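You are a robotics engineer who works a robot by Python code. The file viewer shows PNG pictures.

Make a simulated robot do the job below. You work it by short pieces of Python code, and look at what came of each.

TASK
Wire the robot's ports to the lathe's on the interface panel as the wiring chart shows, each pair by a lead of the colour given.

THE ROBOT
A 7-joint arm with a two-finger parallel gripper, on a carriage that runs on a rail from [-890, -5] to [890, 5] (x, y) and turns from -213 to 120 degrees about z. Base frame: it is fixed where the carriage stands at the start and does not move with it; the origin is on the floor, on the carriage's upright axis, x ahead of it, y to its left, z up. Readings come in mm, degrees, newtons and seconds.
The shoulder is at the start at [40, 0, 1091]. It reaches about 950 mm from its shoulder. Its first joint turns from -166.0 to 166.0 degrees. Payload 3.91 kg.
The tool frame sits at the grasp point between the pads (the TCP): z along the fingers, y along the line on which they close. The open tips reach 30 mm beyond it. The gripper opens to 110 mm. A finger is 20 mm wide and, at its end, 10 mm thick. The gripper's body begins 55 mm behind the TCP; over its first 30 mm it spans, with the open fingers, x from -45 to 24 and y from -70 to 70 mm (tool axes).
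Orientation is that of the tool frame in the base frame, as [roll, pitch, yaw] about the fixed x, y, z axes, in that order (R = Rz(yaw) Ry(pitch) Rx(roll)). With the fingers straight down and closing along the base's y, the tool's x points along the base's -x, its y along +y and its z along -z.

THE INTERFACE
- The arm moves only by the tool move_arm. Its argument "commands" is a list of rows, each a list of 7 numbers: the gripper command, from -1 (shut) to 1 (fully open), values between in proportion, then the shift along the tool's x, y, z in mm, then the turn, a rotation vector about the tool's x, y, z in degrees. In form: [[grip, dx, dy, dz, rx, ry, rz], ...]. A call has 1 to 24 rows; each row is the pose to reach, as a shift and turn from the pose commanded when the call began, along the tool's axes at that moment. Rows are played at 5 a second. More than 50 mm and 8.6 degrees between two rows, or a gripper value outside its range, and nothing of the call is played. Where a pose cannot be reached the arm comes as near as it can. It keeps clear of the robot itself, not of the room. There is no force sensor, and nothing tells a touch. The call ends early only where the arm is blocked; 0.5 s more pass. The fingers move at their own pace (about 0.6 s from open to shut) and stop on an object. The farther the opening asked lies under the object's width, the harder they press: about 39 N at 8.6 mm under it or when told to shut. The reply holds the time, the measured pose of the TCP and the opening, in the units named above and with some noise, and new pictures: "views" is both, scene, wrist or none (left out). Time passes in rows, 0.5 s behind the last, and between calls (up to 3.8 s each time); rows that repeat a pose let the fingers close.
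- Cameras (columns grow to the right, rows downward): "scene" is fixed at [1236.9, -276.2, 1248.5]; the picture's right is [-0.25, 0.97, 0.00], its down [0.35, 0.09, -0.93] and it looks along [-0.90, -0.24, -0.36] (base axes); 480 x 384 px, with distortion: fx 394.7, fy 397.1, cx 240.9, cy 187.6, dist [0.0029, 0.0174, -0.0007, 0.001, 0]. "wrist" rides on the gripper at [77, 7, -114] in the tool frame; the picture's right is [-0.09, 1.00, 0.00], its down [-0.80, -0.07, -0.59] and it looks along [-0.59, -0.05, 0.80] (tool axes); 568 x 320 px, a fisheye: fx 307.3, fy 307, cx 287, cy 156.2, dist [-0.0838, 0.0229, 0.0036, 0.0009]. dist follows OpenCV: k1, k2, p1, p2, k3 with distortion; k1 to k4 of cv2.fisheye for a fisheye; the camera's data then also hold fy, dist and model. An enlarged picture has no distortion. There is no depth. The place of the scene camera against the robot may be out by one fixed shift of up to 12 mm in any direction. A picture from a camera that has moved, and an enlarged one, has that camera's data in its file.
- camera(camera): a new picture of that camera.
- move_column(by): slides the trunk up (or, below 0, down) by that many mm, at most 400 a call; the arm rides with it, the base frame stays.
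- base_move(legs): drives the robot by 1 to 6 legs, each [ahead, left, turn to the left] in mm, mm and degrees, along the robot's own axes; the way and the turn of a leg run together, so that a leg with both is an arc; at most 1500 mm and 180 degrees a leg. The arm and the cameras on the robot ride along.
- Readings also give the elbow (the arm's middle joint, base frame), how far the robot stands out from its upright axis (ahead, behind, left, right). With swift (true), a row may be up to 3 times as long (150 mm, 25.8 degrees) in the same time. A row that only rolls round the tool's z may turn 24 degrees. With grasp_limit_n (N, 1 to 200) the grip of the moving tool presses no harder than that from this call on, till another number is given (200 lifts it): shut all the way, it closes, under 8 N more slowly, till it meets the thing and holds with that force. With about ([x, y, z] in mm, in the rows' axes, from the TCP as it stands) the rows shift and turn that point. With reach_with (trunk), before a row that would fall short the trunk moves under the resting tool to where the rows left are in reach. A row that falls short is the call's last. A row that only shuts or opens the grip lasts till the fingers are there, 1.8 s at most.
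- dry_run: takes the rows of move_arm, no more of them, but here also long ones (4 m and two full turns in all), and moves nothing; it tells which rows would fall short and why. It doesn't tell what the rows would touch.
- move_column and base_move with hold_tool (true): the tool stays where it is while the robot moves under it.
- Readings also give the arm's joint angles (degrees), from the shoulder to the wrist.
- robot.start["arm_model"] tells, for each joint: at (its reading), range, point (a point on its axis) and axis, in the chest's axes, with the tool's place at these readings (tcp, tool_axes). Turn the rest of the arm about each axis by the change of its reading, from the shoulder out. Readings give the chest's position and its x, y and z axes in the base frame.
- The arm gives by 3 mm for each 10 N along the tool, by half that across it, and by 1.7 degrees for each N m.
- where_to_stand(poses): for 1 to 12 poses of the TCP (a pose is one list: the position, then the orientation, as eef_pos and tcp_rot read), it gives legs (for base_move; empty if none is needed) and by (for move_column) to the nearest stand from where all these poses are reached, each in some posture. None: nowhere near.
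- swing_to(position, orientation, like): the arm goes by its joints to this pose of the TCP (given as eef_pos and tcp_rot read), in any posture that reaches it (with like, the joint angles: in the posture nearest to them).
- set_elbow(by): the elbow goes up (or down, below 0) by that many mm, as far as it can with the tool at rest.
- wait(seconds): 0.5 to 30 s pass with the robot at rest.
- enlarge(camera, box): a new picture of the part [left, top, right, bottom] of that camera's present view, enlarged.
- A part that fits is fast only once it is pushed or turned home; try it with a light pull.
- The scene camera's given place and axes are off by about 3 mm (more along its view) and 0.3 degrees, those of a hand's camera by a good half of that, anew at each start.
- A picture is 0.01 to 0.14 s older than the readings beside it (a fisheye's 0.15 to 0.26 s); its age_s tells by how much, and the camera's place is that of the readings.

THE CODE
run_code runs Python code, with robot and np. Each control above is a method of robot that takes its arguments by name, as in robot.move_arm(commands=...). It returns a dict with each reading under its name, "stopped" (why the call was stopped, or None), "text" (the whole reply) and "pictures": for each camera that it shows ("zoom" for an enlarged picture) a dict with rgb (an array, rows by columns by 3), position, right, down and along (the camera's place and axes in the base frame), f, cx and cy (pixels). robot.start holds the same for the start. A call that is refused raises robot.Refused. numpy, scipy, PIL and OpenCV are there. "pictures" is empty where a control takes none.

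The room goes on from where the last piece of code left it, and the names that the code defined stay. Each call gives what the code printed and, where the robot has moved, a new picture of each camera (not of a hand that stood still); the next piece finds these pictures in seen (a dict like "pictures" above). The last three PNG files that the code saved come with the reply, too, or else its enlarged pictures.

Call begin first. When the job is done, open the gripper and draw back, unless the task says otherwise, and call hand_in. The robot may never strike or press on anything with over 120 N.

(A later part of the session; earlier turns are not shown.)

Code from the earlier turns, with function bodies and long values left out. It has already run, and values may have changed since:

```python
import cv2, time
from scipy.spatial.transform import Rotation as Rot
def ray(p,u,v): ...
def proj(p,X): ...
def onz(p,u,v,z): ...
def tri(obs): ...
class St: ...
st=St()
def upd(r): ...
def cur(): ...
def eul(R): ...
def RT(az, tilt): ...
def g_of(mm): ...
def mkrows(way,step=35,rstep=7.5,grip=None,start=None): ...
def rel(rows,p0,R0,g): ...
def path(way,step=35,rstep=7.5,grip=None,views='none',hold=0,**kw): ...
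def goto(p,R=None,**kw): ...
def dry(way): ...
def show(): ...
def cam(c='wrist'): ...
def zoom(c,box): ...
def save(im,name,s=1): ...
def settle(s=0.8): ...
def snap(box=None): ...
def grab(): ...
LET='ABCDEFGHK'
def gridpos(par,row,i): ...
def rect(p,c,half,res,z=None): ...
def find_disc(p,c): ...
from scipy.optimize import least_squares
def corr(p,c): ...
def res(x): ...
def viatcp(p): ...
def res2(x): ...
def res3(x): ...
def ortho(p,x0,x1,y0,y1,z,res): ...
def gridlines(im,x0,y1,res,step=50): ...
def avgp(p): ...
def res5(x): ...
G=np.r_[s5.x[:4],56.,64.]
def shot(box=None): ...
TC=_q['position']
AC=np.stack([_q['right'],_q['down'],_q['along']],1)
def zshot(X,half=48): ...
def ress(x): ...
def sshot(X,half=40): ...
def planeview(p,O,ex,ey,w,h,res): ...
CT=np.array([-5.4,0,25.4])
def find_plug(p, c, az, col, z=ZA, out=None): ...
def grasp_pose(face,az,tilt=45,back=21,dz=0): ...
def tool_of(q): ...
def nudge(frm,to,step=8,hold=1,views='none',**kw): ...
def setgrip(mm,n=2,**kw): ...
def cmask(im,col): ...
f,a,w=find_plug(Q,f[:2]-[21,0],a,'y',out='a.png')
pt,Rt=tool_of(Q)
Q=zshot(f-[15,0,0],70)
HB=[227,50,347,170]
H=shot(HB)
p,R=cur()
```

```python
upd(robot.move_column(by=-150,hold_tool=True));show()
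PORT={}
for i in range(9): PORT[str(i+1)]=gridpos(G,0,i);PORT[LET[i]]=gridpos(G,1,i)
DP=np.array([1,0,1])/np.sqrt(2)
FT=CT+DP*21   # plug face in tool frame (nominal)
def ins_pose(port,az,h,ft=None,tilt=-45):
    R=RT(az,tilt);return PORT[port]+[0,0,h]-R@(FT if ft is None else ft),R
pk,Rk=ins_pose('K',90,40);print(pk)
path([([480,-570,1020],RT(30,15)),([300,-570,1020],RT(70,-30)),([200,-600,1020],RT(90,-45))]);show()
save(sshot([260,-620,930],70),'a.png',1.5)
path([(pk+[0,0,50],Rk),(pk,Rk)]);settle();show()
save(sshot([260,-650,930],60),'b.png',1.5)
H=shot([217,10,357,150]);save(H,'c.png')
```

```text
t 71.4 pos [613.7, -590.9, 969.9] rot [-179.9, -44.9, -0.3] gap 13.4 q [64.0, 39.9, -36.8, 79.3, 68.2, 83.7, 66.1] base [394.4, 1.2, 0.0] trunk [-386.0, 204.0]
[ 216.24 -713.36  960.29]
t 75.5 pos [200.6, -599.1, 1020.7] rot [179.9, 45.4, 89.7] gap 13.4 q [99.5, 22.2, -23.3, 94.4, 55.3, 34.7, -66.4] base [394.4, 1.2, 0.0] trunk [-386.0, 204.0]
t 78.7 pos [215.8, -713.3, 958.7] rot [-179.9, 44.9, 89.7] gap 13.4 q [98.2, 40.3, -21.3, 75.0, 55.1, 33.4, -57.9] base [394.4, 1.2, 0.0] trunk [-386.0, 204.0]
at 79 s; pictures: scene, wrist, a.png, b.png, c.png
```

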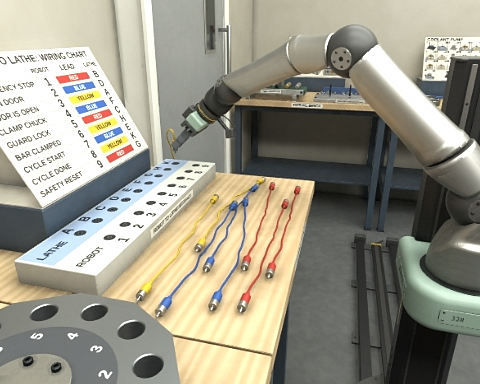

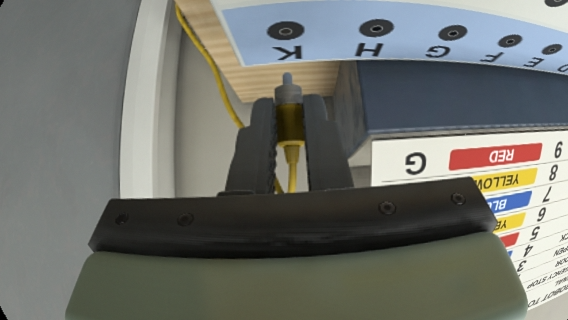

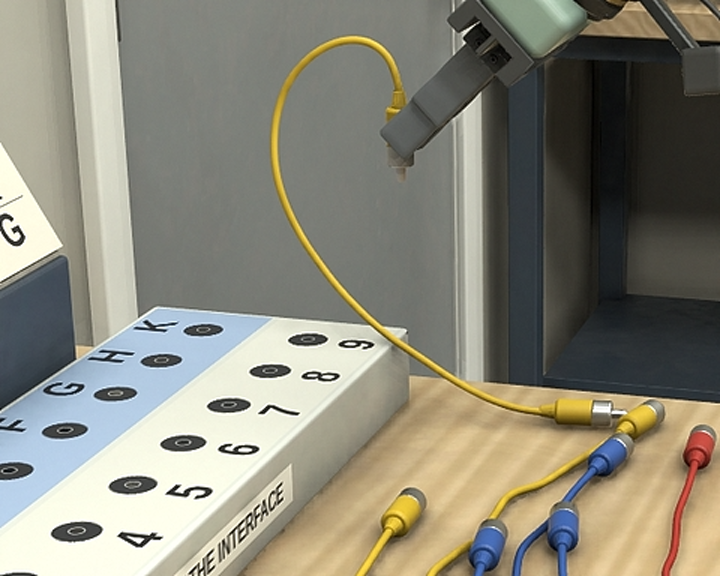

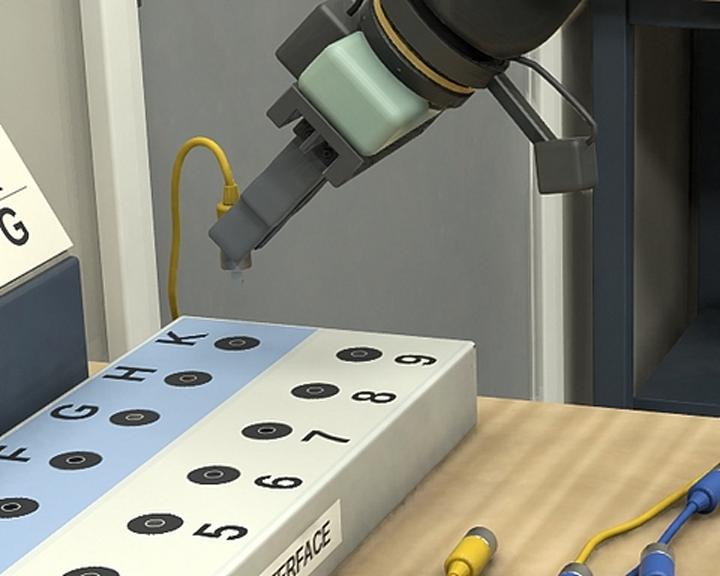

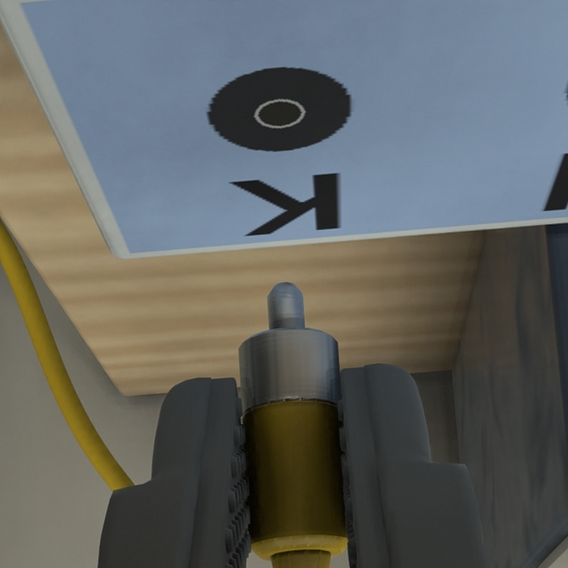

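```python
p,R=cur();goto(p+[0,30,120],R,step=20);settle();show()
save(sshot([200,-660,930],60),'a.png',1.5)
goto([230,-640,1190],R,step=20);settle();show()
save(sshot([200,-660,1000],80),'b.png',1.5)
```

```text
t 85.3 pos [216.1, -684.1, 1079.6] rot [-179.9, 44.9, 89.7] gap 13.4 q [95.2, 32.3, -28.1, 70.0, 46.0, 45.3, -46.7] base [394.4, 1.2, 0.0] trunk [-386.0, 204.0]
t 88.1 pos [229.8, -639.2, 1190.1] rot [-179.9, 44.9, 89.7] gap 13.4 q [92.6, 24.8, -32.1, 64.3, 38.9, 56.5, -38.2] base [394.4, 1.2, 0.0] trunk [-386.0, 204.0]
at 88 s; pictures: scene, wrist, a.png, b.png
```

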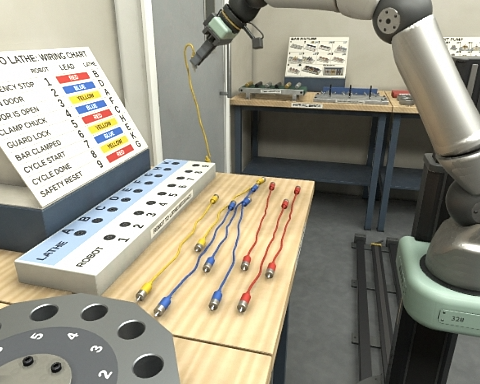

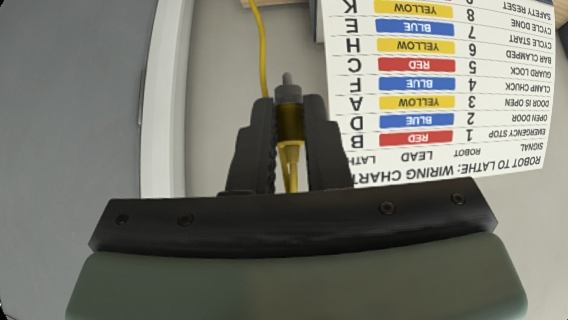

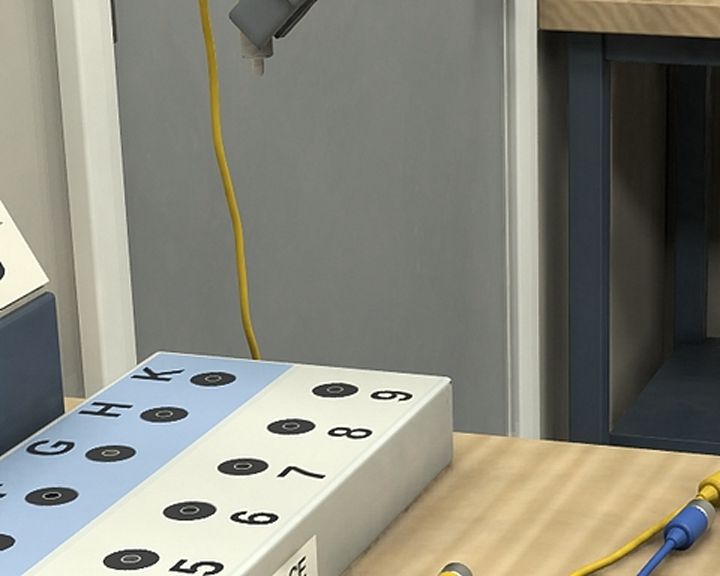

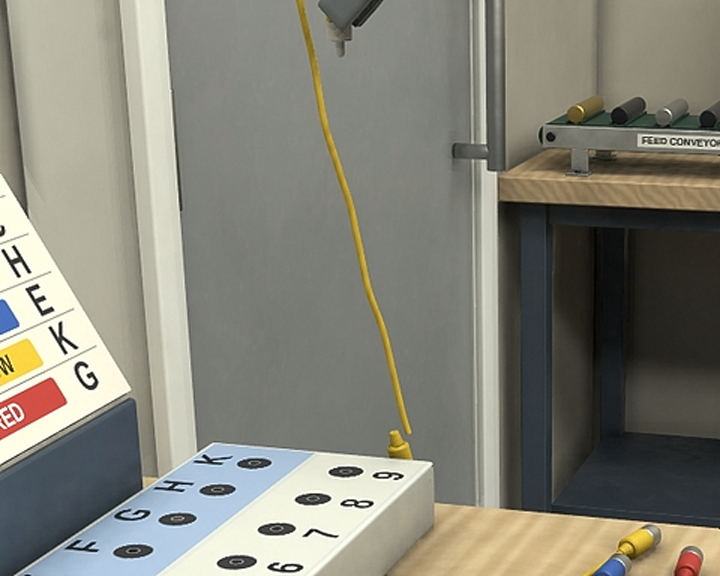

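```python
goto([225,-600,1270],step=12);
path([([300,-540,1270],RT(105,-45)),([420,-540,1270],RT(120,-45))],step=12,rstep=3);upd(robot.wait(seconds=4));show()
save(zoom('scene',[90,0,330,240]),'a.png',1.5)
```

```text
t 102.1 pos [419.9, -538.9, 1271.3] rot [-179.8, 44.9, 120.4] gap 13.4 q [81.3, 6.5, -24.0, 73.8, 35.2, 68.5, -48.5] base [394.4, 1.2, 0.0] trunk [-386.0, 204.0]
at 102 s; pictures: scene, wrist, a.png
```

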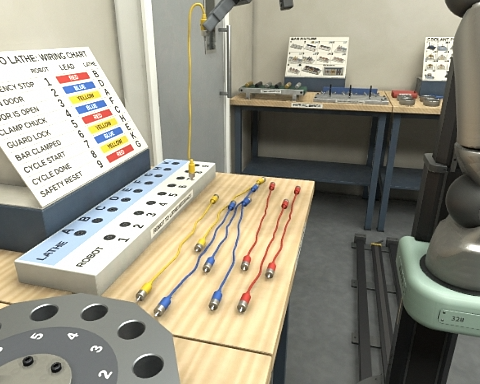

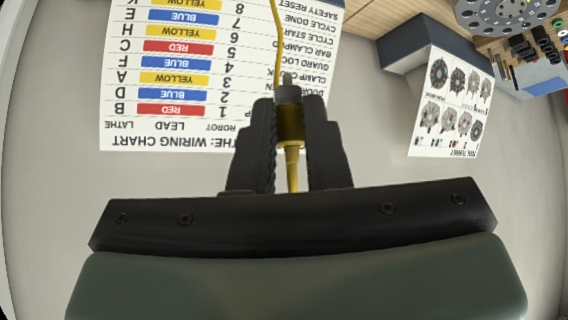

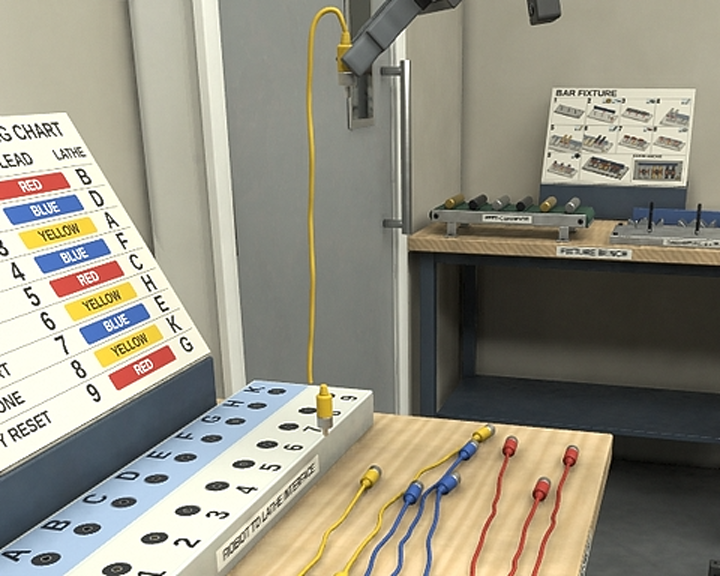

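```python
goto([440,-549,1180],step=8);upd(robot.wait(seconds=8))
for i in range(2):
    z=sshot([460,-595,880],40);save(z,'ab'[i]+'.png');
goto([440,-549,1160],step=6);settle(1)
save(sshot([460,-595,880],40),'c.png')
```

```text
at 119 s; pictures: scene, wrist, a.png, b.png, c.png
```

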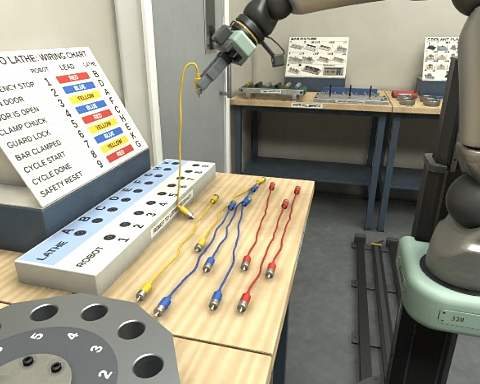

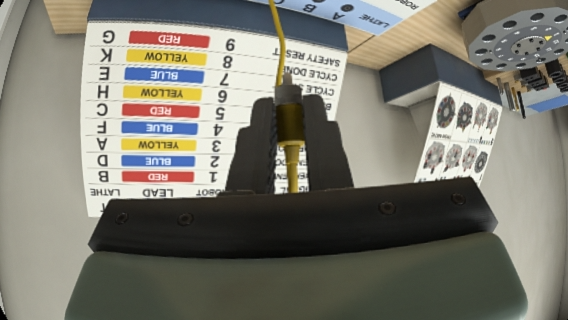

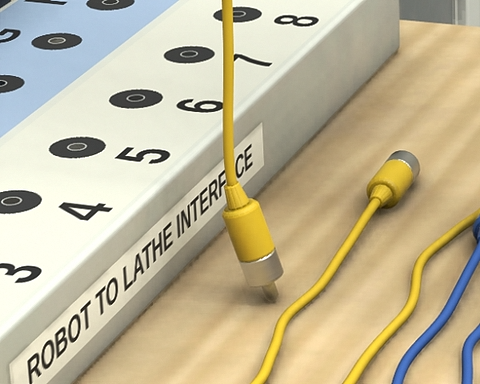

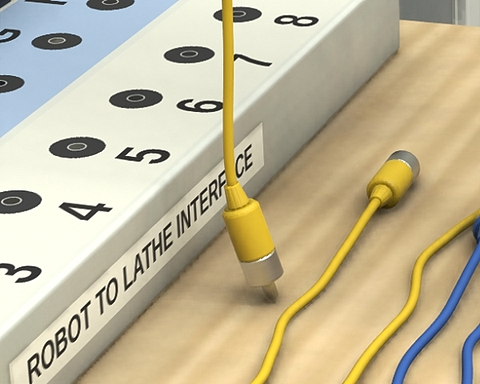

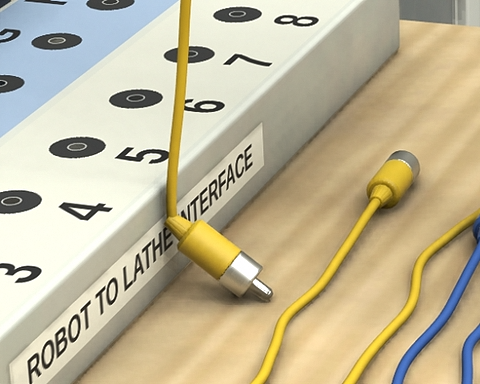

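```python
goto([350,-530,1155],step=8);settle(.5)
save(sshot([440,-595,880],40),'a.png')
goto([270,-535,1100],step=8);settle(.5)
save(sshot([420,-595,880],40),'b.png')
goto([220,-560,1040],step=8);settle(.5)
save(sshot([350,-620,930],70),'c.png',1.5)
```

```text
at 129 s; pictures: scene, wrist, a.png, b.png, c.png
```

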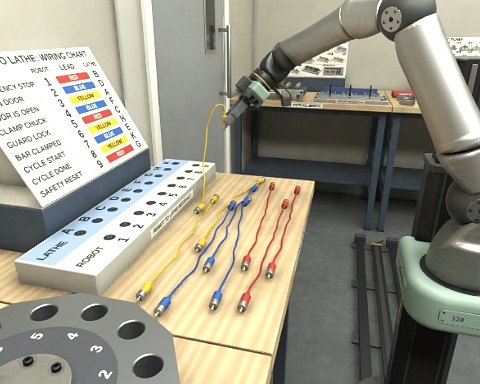

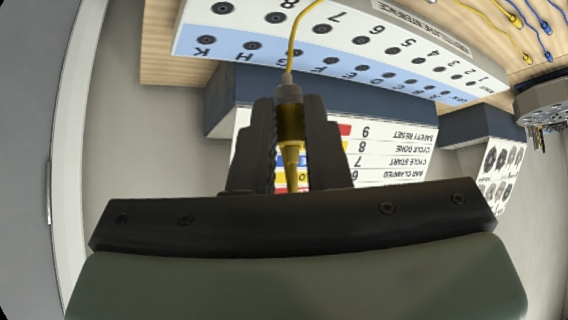

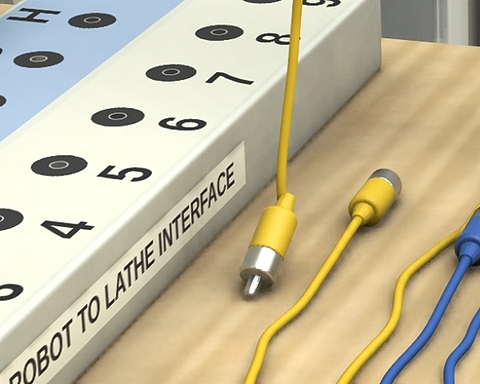

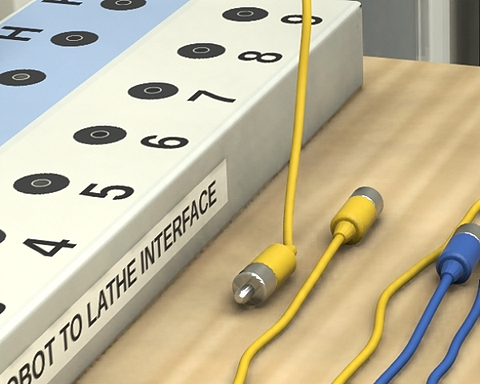

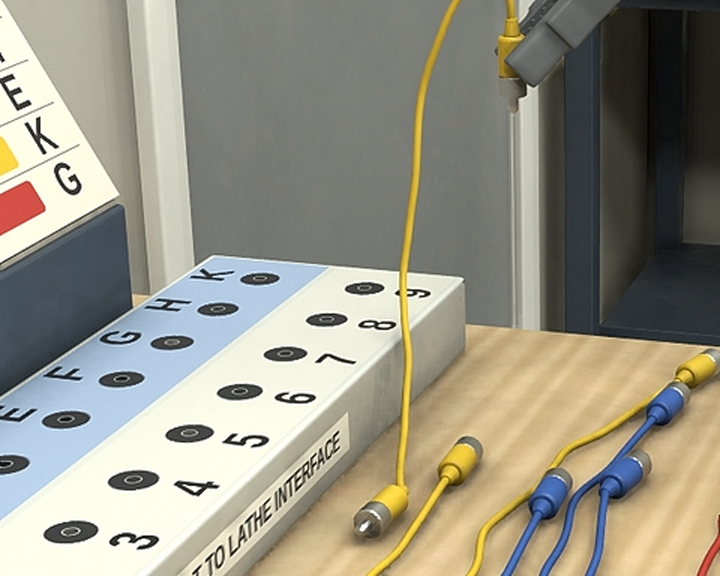

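```python
pk,Rk=ins_pose('K',120,20);print(pk)
path([(pk+[0,40,50],Rk),(pk+[0,0,20],Rk),(pk,Rk)],step=10);settle();show()
save(sshot([330,-650,900],55),'b.png',1.5)
H=shot([217,0,357,140]);save(H,'c.png')
SS=sshot(PORT['K']+[0,0,15],32);save(SS,'a.png',1.5)
```

```text
[ 205.35 -716.28  940.29]
t 134.2 pos [205.2, -716.2, 940.4] rot [-179.8, 45.0, 120.4] gap 13.4 q [105.4, 50.9, -24.6, 59.3, 67.1, 62.5, -86.4] base [394.4, 1.2, 0.0] trunk [-386.0, 204.0]
at 134 s; pictures: scene, wrist, b.png, c.png, a.png
```

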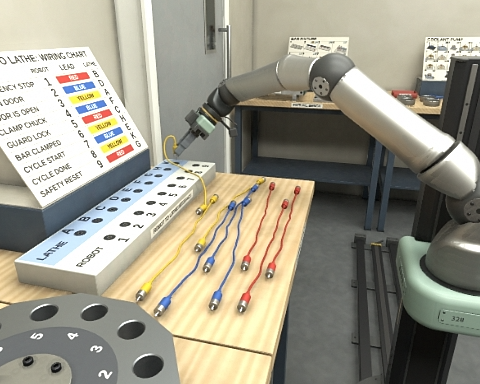

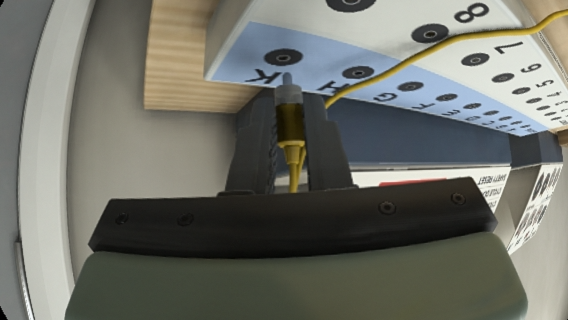

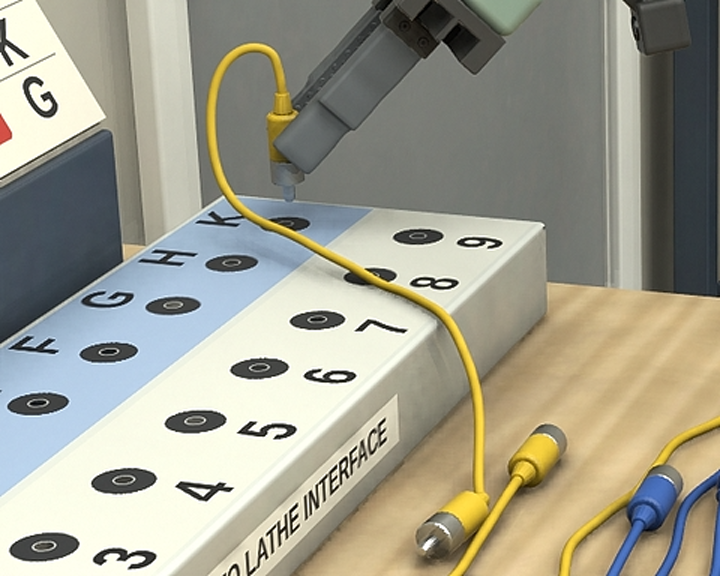

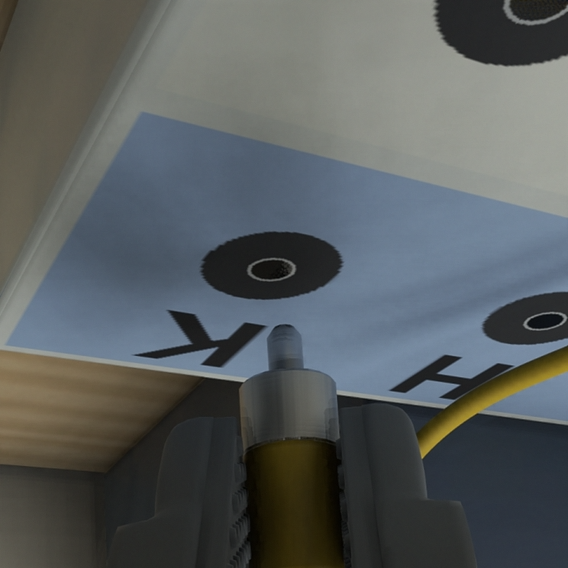

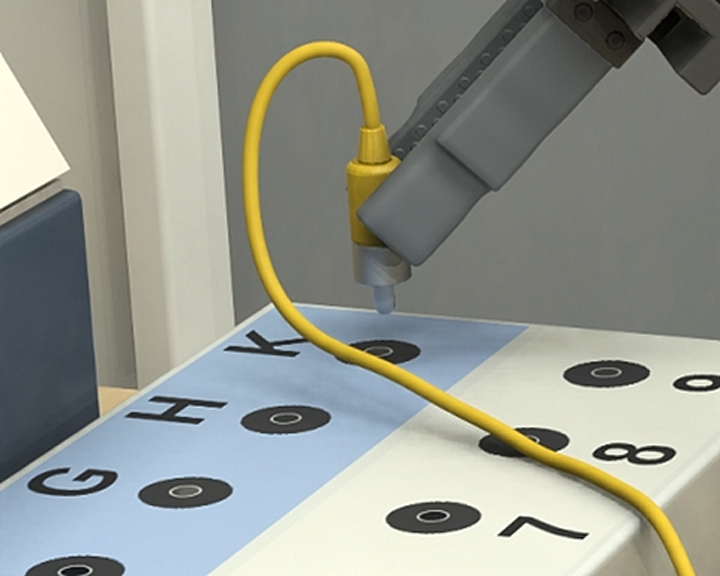

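```python
from scipy.ndimage import map_coordinates, gaussian_filter, gaussian_filter1d
def samp(img,uv):
    return np.stack([map_coordinates(img[...,c],[uv[...,1],uv[...,0]],order=1,mode='nearest') for c in range(img.shape[2])],-1)
def edges(img,uv,nrm,rng,mode):
    ts=np.arange(-rng,rng+.01,.25);tan=np.stack([-nrm[:,1],nrm[:,0]],1)
    pr=np.mean([samp(img,uv[:,None]+tan[:,None]*k+nrm[:,None]*ts[None,:,None]) for k in(-1.5,0,1.5)],0)
    d=gaussian_filter1d(pr,4,axis=1,order=1)*4
    g=d.mean(2) if mode=='up' else np.linalg.norm(d,axis=2)/np.sqrt(3)
    j=g[:,2:-2].argmax(1)+2;i=np.arange(len(uv));a,b,c=g[i,j-1],g[i,j],g[i,j+1]
    t=ts[j]+.25*np.clip(.5*(a-c)/np.minimum(a-2*b+c,-1e-9),-1,1)
    ok=(uv[:,0]>rng)&(uv[:,1]>rng)&(uv[:,0]<img.shape[1]-rng)&(uv[:,1]<img.shape[0]-rng)&(j>2)&(j<len(ts)-3)
    return uv+nrm*t[:,None],b*ok
ANG=np.linspace(0,2*np.pi,120,endpoint=False);CIRC=np.stack([np.cos(ANG),np.sin(ANG),0*ANG],1)
def fit_ports(q,names,d0=None,verbose=False):
    # returns shift d: the ports as seen by this picture = PORT+d
    img=q['rgb'].astype(float);d=np.zeros(3) if d0 is None else np.array(d0,float)
    names=[n for n in names if (PORT[n]-q['position'])@q['along']>30]
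    def model(d): return np.concatenate([proj(q,PORT[n]+d+11*CIRC) for n in names])
    if d0 is None:
        # coarse search in the picture plane
        g=gaussian_filter(img.mean(2),1.5)[...,None];best=None
        uo=np.concatenate([proj(q,PORT[n]+12.2*CIRC[::3]) for n in names]);ui=np.concatenate([proj(q,PORT[n]+9.8*CIRC[::3]) for n in names])
        s=q['f']/((PORT[names[0]]-q['position'])@q['along'])
        for a in np.arange(-4,4.1,.5):
            for b in np.arange(-4,4.1,.5):
                o=np.array([a,b])*s;v=np.clip(samp(g,uo+o)-samp(g,ui+o),-30,30).mean()
                if best is None or v>best[0]: best=(v,a,b)
        d=q['right']*best[1]+q['down']*best[2]
    for rng in (9,5,3):
        uv=model(d);U=uv.reshape(len(names),-1,2);tg=np.roll(U,-1,1)-np.roll(U,1,1);nr=np.stack([tg[...,1],-tg[...,0]],-1);nr/=np.linalg.norm(nr,axis=2,keepdims=True)
        nr*=np.sign(((U-U.mean(1,keepdims=True))*nr).sum(2))[...,None];nr=nr.reshape(-1,2)
        e,w=edges(img,uv,nr,rng,'up');ins=samp(img,e-nr*4);ok=(w>3)&(ins.max(1)-ins.min(1)<25)
        if ok.sum()<30: return None
        s=least_squares(lambda x:np.r_[(((model(x[:3])-e)*nr).sum(1)+x[3])[ok],x[:3]/3,x[3]*EB],np.r_[d,0],loss='cauchy',f_scale=.7);d=s.x[:3]
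    r=s.fun[:-4];info=dict(n=int((abs(r)<1).sum()),rms=round(float(np.sqrt((r[abs(r)<1.5]**2).mean())),2),bias=round(float(s.x[3]),2),pts=e[ok][abs(r)<1.5])
    return d,info
EB=10
RS,RP,LP,LS=7.5,2.5,9.0,11.0
def plug_sil(q,F,D):
    # silhouette samples: sleeve sides, pin sides, pin tip, sleeve front arc
    o=q['position'];v=F-o;v=v-D*(v@D);L=np.linalg.norm(v);v/=L;n=np.cross(D,v);P=[];N=[];K=[]
    for sg in(-1,1):
        for r,ss,k in((RS,np.linspace(-10,-2,14),0),(RP,np.linspace(2.5,6.3,7),1),(RS,np.linspace(-29,-14,12),4)):
            c=r/L;off=r*(sg*n*np.sqrt(1-c*c)-v*c)
            for s in ss: P.append(F+D*s+off);N.append(sg*n);K.append(k)
    for t in np.linspace(-.3,.3,5): P.append(F+D*LP+n*t*2.5);N.append(D);K.append(2)
    for t in (-.8,-.7,-.6,-.5,.5,.6,.7,.8): P.append(F+(RS-.5)*(n*np.sin(t)-v*np.cos(t)));N.append(D);K.append(3)
    P=np.array(P);uv=proj(q,P);nr=proj(q,P+np.array(N)*.1)-uv;nr/=np.linalg.norm(nr,axis=1,keepdims=True)
    return uv,nr,np.array(K)
def draw(q,items,name,s=2,crop=None):
    im=cv2.resize(np.ascontiguousarray(q['rgb']).astype(np.uint8),None,fx=s,fy=s,interpolation=cv2.INTER_CUBIC)
    for pts,col in items:
        for u,v in np.atleast_2d(pts): cv2.circle(im,(int(((u+.5)*s-.5)*16),int(((v+.5)*s-.5)*16)),16,col,-1,cv2.LINE_AA,4)
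    if crop is not None: im=im[int(crop[1]*s):int(crop[3]*s),int(crop[0]*s):int(crop[2]*s)]
    if name: save(im,name)
    return im
d,info=fit_ports(H,['K','H','9']);print(d,{k:v for k,v in info.items() if k!='pts'})
print(fit_ports(H,['K'])[0])
pt,Rt=tool_of(H)
uv,nr,K=plug_sil(H,pt+Rt@FT,Rt@DP)
draw(H,[(info['pts'],(0,255,0)),(uv,(255,0,0))],'a.png',2,[130,190,440,568])
uv,nr,K=plug_sil(SS,pt+Rt@FT-d,Rt@DP)
draw(SS,[(uv,(255,0,0)),(proj(SS,PORT['K']+11*CIRC[::4]),(0,255,0))],'b.png',4,[180,70,340,270])
```

```text
[-0.05 -1.36  0.03] {'n': 224, 'rms': 0.4, 'bias': 0.52}
[-1.09  0.58  1.16]
at 134 s; pictures: a.png, b.png
```

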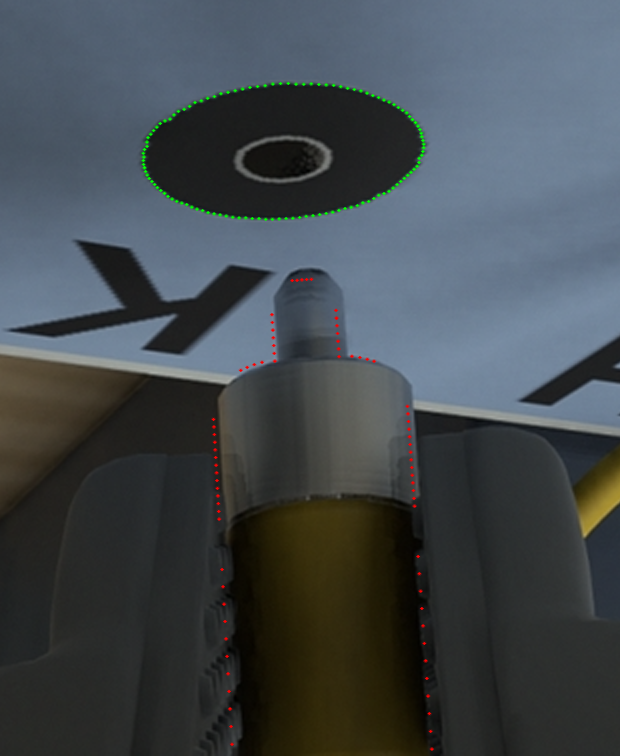

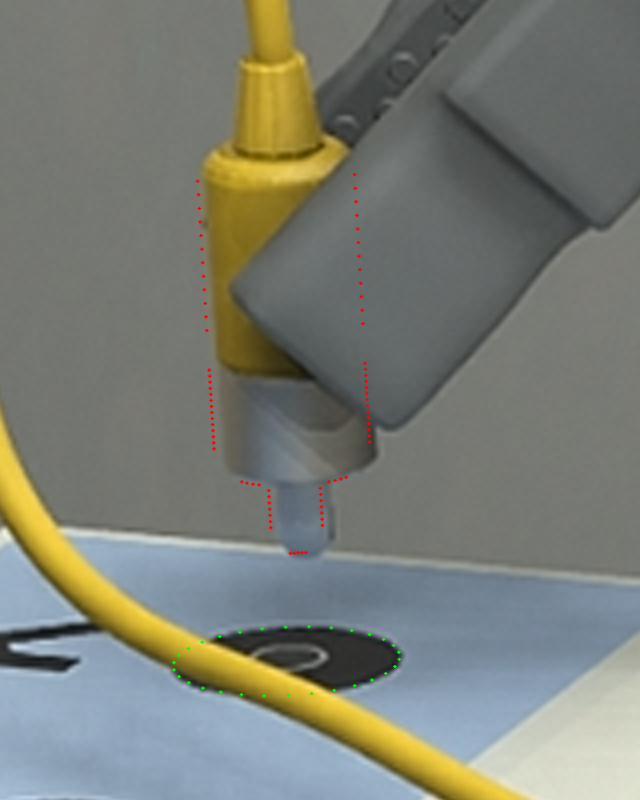

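```python
def moved(q,x):
    # shift camera by x[:3] and turn by x[3:6] (deg, world) about its own place
    p=dict(q);Rr=Rot.from_rotvec(np.radians(x[3:6])).as_matrix();p['position']=q['position']+x[:3]
    for k in('right','down','along'):p[k]=Rr@q[k]
    return p
def disc_pts(q,names):
    U=proj(q,np.concatenate([PORT[n]+11*CIRC[::2] for n in names])).reshape(len(names),-1,2)
    tg=np.roll(U,-1,1)-np.roll(U,1,1);nr=np.stack([tg[...,1],-tg[...,0]],-1);nr/=np.linalg.norm(nr,axis=2,keepdims=True)
    nr*=np.sign(((U-U.mean(1,keepdims=True))*nr).sum(2))[...,None]
    return U.reshape(-1,2),nr.reshape(-1,2)
def visible(q,maxd=330):
    out=[];Hh,Ww=q['rgb'].shape[:2]
    for n,P in PORT.items():
        v=P-q['position']
        if v@q['along']<.35*np.linalg.norm(v) or np.linalg.norm(v)>maxd: continue
        u,w=proj(q,P)
        if -10<u<Ww+10 and -10<w<Hh+10 and not('dist' in q and w>185): out.append(n)
    return out
st.full=set()
def locate(qs):
    # refine the wrist camera's pose against the panel from pictures taken at one place
    x=np.zeros(6+len(qs));nm=[[n for n in visible(q) if n not in st.full] for q in qs];imgs=[q['rgb'].astype(float) for q in qs]
    q=qs[0];g=gaussian_filter(imgs[0].mean(2),.8)[...,None];best=None
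    for a in np.arange(-3,3.1,1):
      for b in np.arange(-3,3.1,1):
        m=moved(q,np.r_[q['right']*a+q['down']*b,0,0,0]);uv,nr=disc_pts(m,nm[0]);v=np.clip(samp(g,uv+nr*1.5)-samp(g,uv-nr*1.5),-30,30).mean()
        if best is None or v>best[0]: best=(v,a,b)
    x[:3]=q['right']*best[1]+q['down']*best[2]
    for it in range(3):
        E=[]
        for q,img,names in zip(qs,imgs,nm):
            if not names or(it==0 and 'dist' not in q): E.append(None);continue
            uv,nr=disc_pts(moved(q,x),names);raw='dist' in q
            e,w=edges(img,uv,nr,(3 if it<2 else 2) if raw else (6 if it<2 else 3),'up');ins=samp(img,e-nr*(2 if raw else 4));ok=(w>3)&(ins.max(1)-ins.min(1)<25)
            E.append((e[ok],nr[ok],np.concatenate([PORT[n]+11*CIRC[::2] for n in names])[ok]) if ok.sum()>8 else None)
        def fun(x):
            r=[((proj(moved(q,x),t[2])-t[0])*t[1]).sum(1)+x[6+i] for i,(q,t) in enumerate(zip(qs,E)) if t is not None]
            return np.concatenate(r)
        s=least_squares(lambda x:np.r_[np.arcsinh(fun(x)/.5)*.5,x[:3]/1.*.7,x[3:6]/.12*.7,(x[6:]-.3)/.5],x);x=s.x
    r=fun(x);return x,dict(n=int((abs(r)<.8).sum()),of=len(r),rms=round(float(r[abs(r)<1].std()),2)),E
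LP=9.8
def fit_plug(qs,pt,Rt,ft0,dt0,sig=(.7,.7,.7,1.2,1.2),wts=None):
    ex=np.array([dt0[2],0,-dt0[0]]);ey=np.array([0,1.,0])
    def pose(x):
        ft=ft0+ex*x[0]+ey*x[1]+dt0*x[2];dt=dt0+ex*np.radians(x[3])+ey*np.radians(x[4]);dt/=np.linalg.norm(dt);return ft,dt
    x=np.zeros(5);imgs=[q['rgb'].astype(float) for q in qs]
    for rmm in(2.0,1.0,.6):
        E=[];ft,dt=pose(x)
        for q,img in zip(qs,imgs):
            sc=q['f']/((pt+Rt@ft-q['position'])@q['along'])
            uv,nr,K=plug_sil(q,pt+Rt@ft,Rt@dt);e,w=edges(img,uv,nr,max(2.5,round(rmm*sc)),'any');ok=w>1.0
            wt=np.where(K==4,.4,np.where(K==1,1.3,1.))*np.clip(w/4,.3,1)
            E.append((e,nr,ok,sc,wt))
        def fun(x):
            ft,dt=pose(x);return np.concatenate([((np.arctan(((plug_sil(q,pt+Rt@ft,Rt@dt)[0]-e)*nr).sum(1)/sc/.3)*1.0)*wt)[ok] for q,(e,nr,ok,sc,wt) in zip(qs,E)])
        x=least_squares(lambda x:np.r_[fun(x),x/np.array(sig)],x).x
    return (*pose(x),x,E)
def measure(port,scene=True,out='a.png',update=True,sig=(.7,.7,.7,1.2,1.2)):
    W=shot();Z=shot([222,0,352,130]);x,info,E=locate([W,Z]);Z=moved(Z,x);pt,Rt=tool_of(Z);qs=[Z]
    if scene: qs.append(sshot(PORT[port]+[0,0,20],32))
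    ft,dt,xx,EE=fit_plug(qs,pt,Rt,st.ft,st.dt,sig)
    if update: st.ft,st.dt=ft,dt
    F=pt+Rt@ft;D=Rt@dt;tip=F+D*LP-PORT[port]
    print(port,'camfix',x[:6],info,'inhand d',xx,'| tip',tip,'face h %.1f'%(F[2]-PORT[port][2]),'lean',np.degrees(D[:2]))
    if out:
        ax=np.array([PORT[port]+[0,0,h] for h in(0,)]);ring=PORT[port]+11*CIRC[::4]
        ims=[draw(Z,[(plug_sil(Z,F,D)[0],(255,0,0)),(proj(Z,ring),(0,255,0))],None,1.3)[:, 130:610]]
        if scene:
            c=proj(qs[1],PORT[port]+[0,0,20]);c=np.clip(c,[90,100],[390,284])
            i2=draw(qs[1],[(plug_sil(qs[1],F,D)[0][::2],(255,0,0)),(proj(qs[1],ring),(0,255,0))],None,3.6,[c[0]-90,c[1]-100,c[0]+90,c[1]+100])
            ims.append(cv2.resize(i2,(int(i2.shape[1]*ims[0].shape[0]/i2.shape[0]),ims[0].shape[0])))
        save(np.hstack(ims),out)
    st.m=dict(pt=pt,Rt=Rt,F=F,D=D,tip=tip,qs=qs);return st.m
st.ft,st.dt=FT.copy(),DP.copy()
t=time.time();m=measure('K',scene=False,update=False);print(time.time()-t)
m=measure('K')
def align(port,h,level=True,step=4):
    m=st.m;R=m['Rt']
    if level:
        v=np.cross(m['D'],[0,0,-1.]);R=Rot.from_rotvec(v).as_matrix()@R
    nudge((m['pt'],m['Rt']),(PORT[port]+[0,0,h]-R@st.ft,R),step=step);settle(.6)
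align('K',12.5);m=measure('K',out='b.png')
```

```text
K camfix [ 0.17  0.98 -0.63 -0.1  -0.05  0.04] {'n': 591, 'of': 595, 'rms': 0.21} inhand d [ 0.23  0.47 -0.2   0.7  -0.31] | tip [ 0.41  1.96 10.37] face h 20.2 lean [-0.64  0.24]
2.8169119358062744
K camfix [ 0.17  0.98 -0.64 -0.1  -0.05  0.04] {'n': 591, 'of': 595, 'rms': 0.21} inhand d [ 1.36  0.52 -0.69  0.77 -0.24] | tip [-0.11  2.97 10.85] face h 20.6 lean [-0.62  0.33]
K camfix [-1.1   0.49 -0.28 -0.14 -0.08 -0.05] {'n': 573, 'of': 587, 'rms': 0.24} inhand d [-0.03 -0.01  0.07 -0.39 -0.16] | tip [-0.37  0.19  2.65] face h 12.4 lean [-0.07  0.04]
at 136 s; pictures: scene, wrist, a.png, b.png
```

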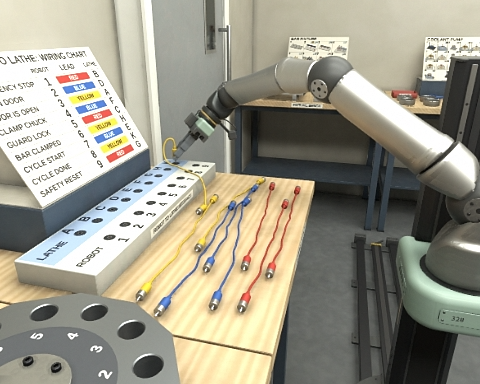

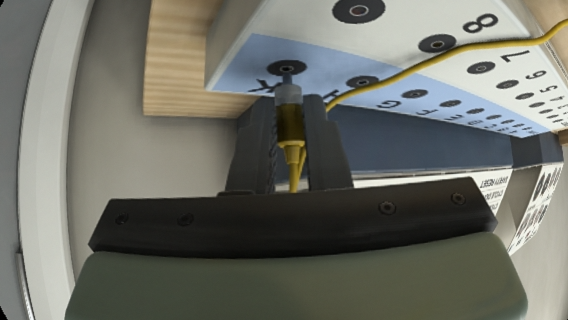

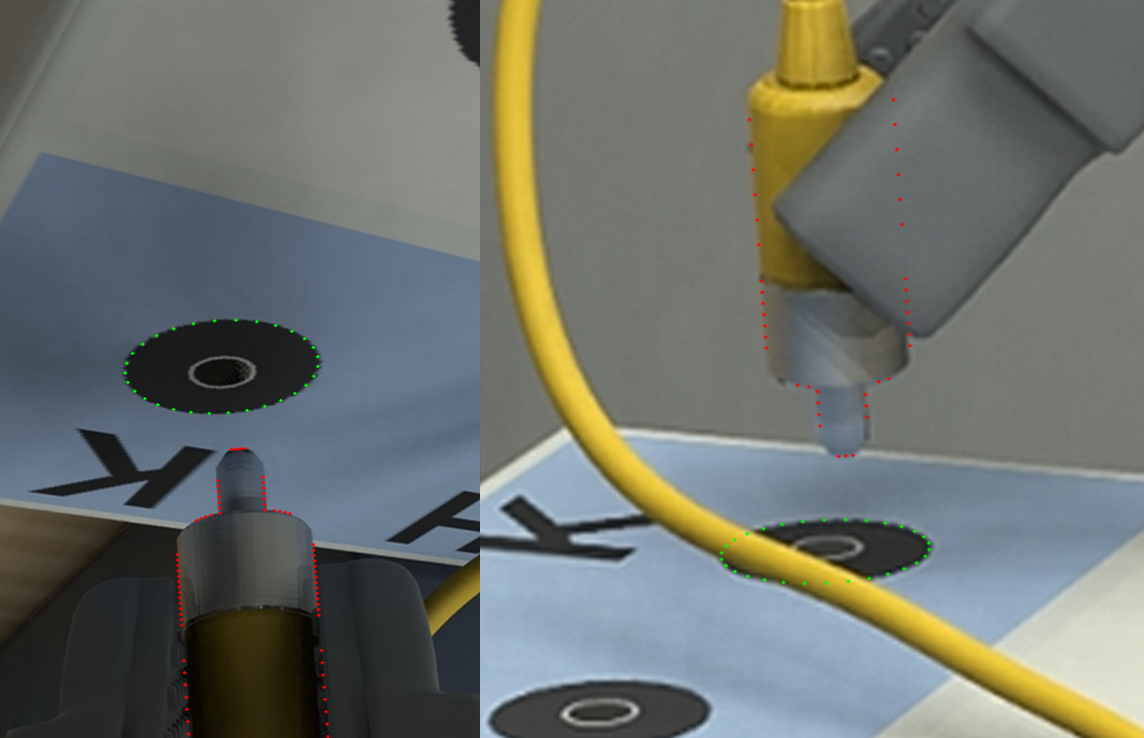

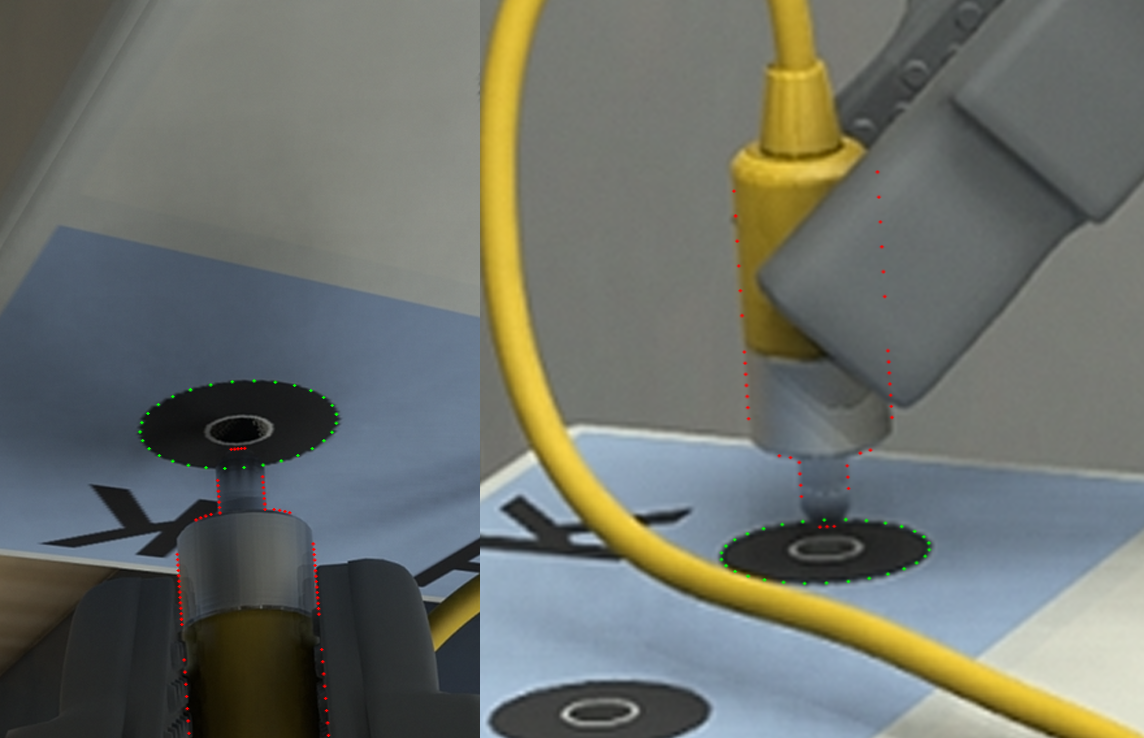

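```python
align('K',5,level=False,step=2);m=measure('K',out='a.png',update=False)
if m['F'][2]-PORT['K'][2]<6.5:
    nudge((m['pt'],m['Rt']),(m['pt']-[0,0,m['F'][2]-PORT['K'][2]+1.0],m['Rt']),step=2);settle(.6);m=measure('K',out='b.png',update=False);show()
```

```text
K camfix [-0.26  0.43 -0.77 -0.12 -0.06  0.  ] {'n': 552, 'of': 565, 'rms': 0.21} inhand d [ 0.12  0.11  0.53 -0.24  1.59] | tip [ 0.25  0.23 -3.26] face h 6.5 lean [1.5 0.4]
at 137 s; pictures: scene, wrist, a.png
```

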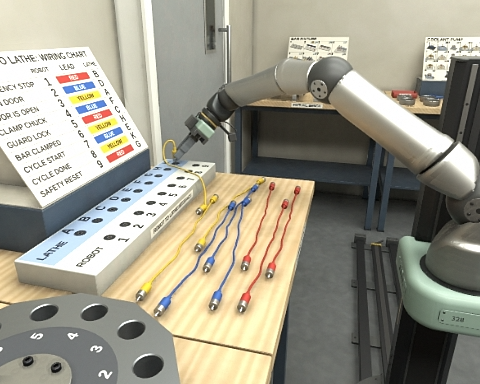

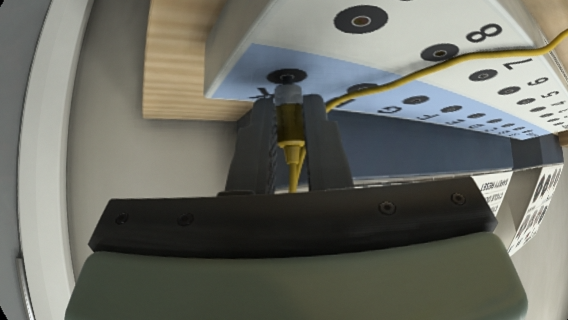

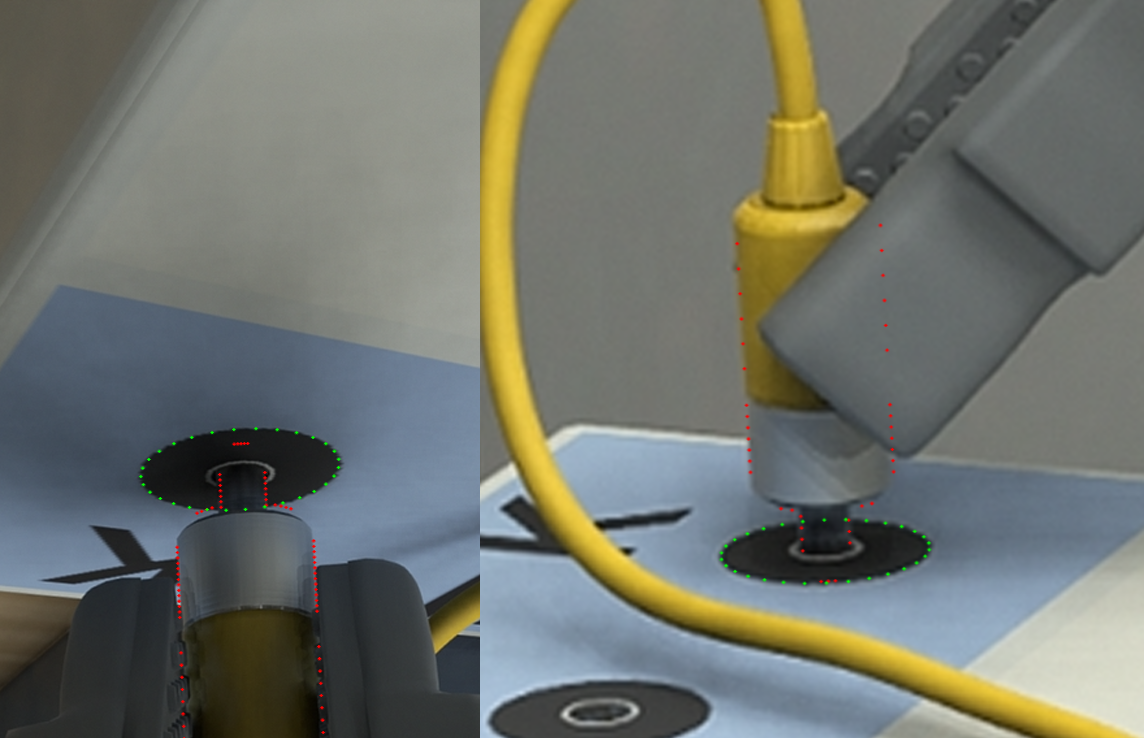

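```python
def push(dz,step=1.5):
    p,R=cur();nudge((p,R),(p-[0,0,dz],R),step=step);settle(.5)
def height(port):
    W=shot();Z=shot([222,0,352,130]);x,info,E=locate([W,Z]);Z=moved(Z,x);pt,Rt=tool_of(Z);F=pt+Rt@st.ft-PORT[port];return F,Z
for dz in (3,3):
    push(dz);print(height('K')[0],st.r['eef_pos'],st.r['tcp_rot'])
m=measure('K',out='a.png',update=False)
```

```text
[-0.05  0.05  5.79] [205.9, -716.8, 923.0] [179.7, 45.5, 120.0]
[-0.06  0.03  4.66] [205.4, -717.5, 924.8] [179.6, 45.7, 120.0]
K camfix [-0.31  0.75 -0.56 -0.12 -0.01  0.02] {'n': 525, 'of': 537, 'rms': 0.23} inhand d [ 0.08 -0.02 -0.38  0.13 -0.17] | tip [-0.14  0.02 -4.77] face h 5.0 lean [-0.09 -0.43]
at 140 s; pictures: scene, wrist, a.png
```

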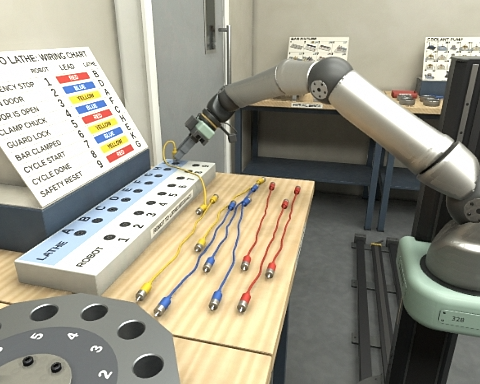

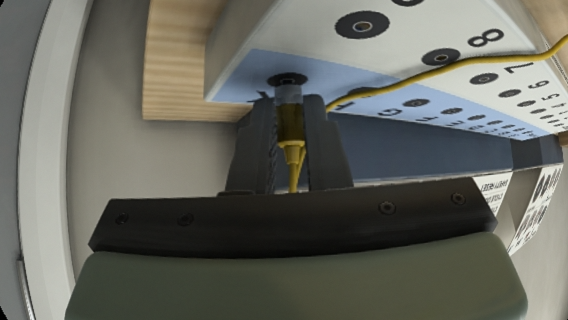

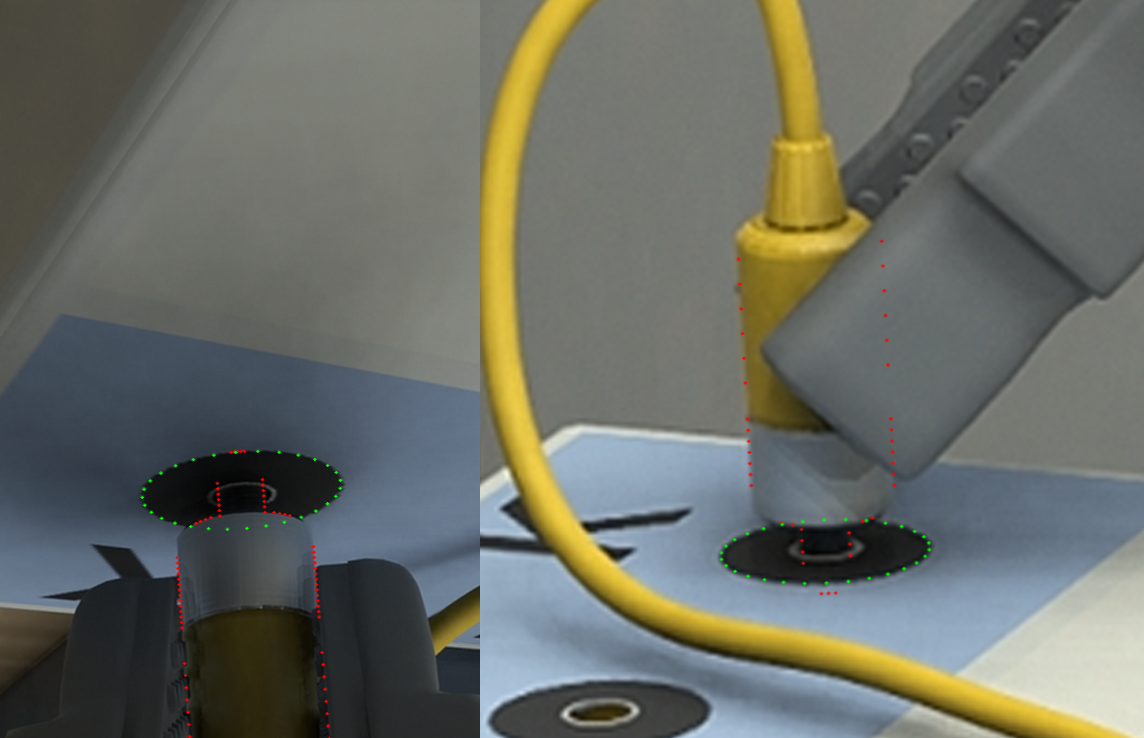

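```python
def push(dz,fw=0,step=1.5):
    p,R=cur();h=R[:,2]*[1,1,0];h/=np.linalg.norm(h);nudge((p,R),(p-[0,0,dz]+h*fw,R),step=step);settle(.5)
push(0,1.2);print(height('K')[0],st.r['eef_pos'],st.r['tcp_rot'])
for dz in (2.5,2.5):
    push(dz,.6);F,Z=height('K');print(F,st.r['eef_pos'],st.r['tcp_rot'])
    if F[2]<.6:break
m=measure('K',out='a.png',update=False)
```

```text
[-0.06  0.02  4.65] [205.4, -717.5, 924.8] [179.6, 45.7, 120.0]
[ 0.05 -0.09  1.72] [204.9, -717.5, 922.1] [179.1, 45.7, 119.7]
[-0.03 -0.04  0.06] [203.7, -718.8, 919.2] [179.2, 45.9, 119.8]
K camfix [ 0.5   0.88 -0.38 -0.14 -0.08 -0.1 ] {'n': 504, 'of': 513, 'rms': 0.21} inhand d [ 0.08  0.05  1.83 -0.06  0.4 ] | tip [  0.13  -0.02 -11.57] face h -1.8 lean [ 0.85 -0.34]
at 144 s; pictures: scene, wrist, a.png
```

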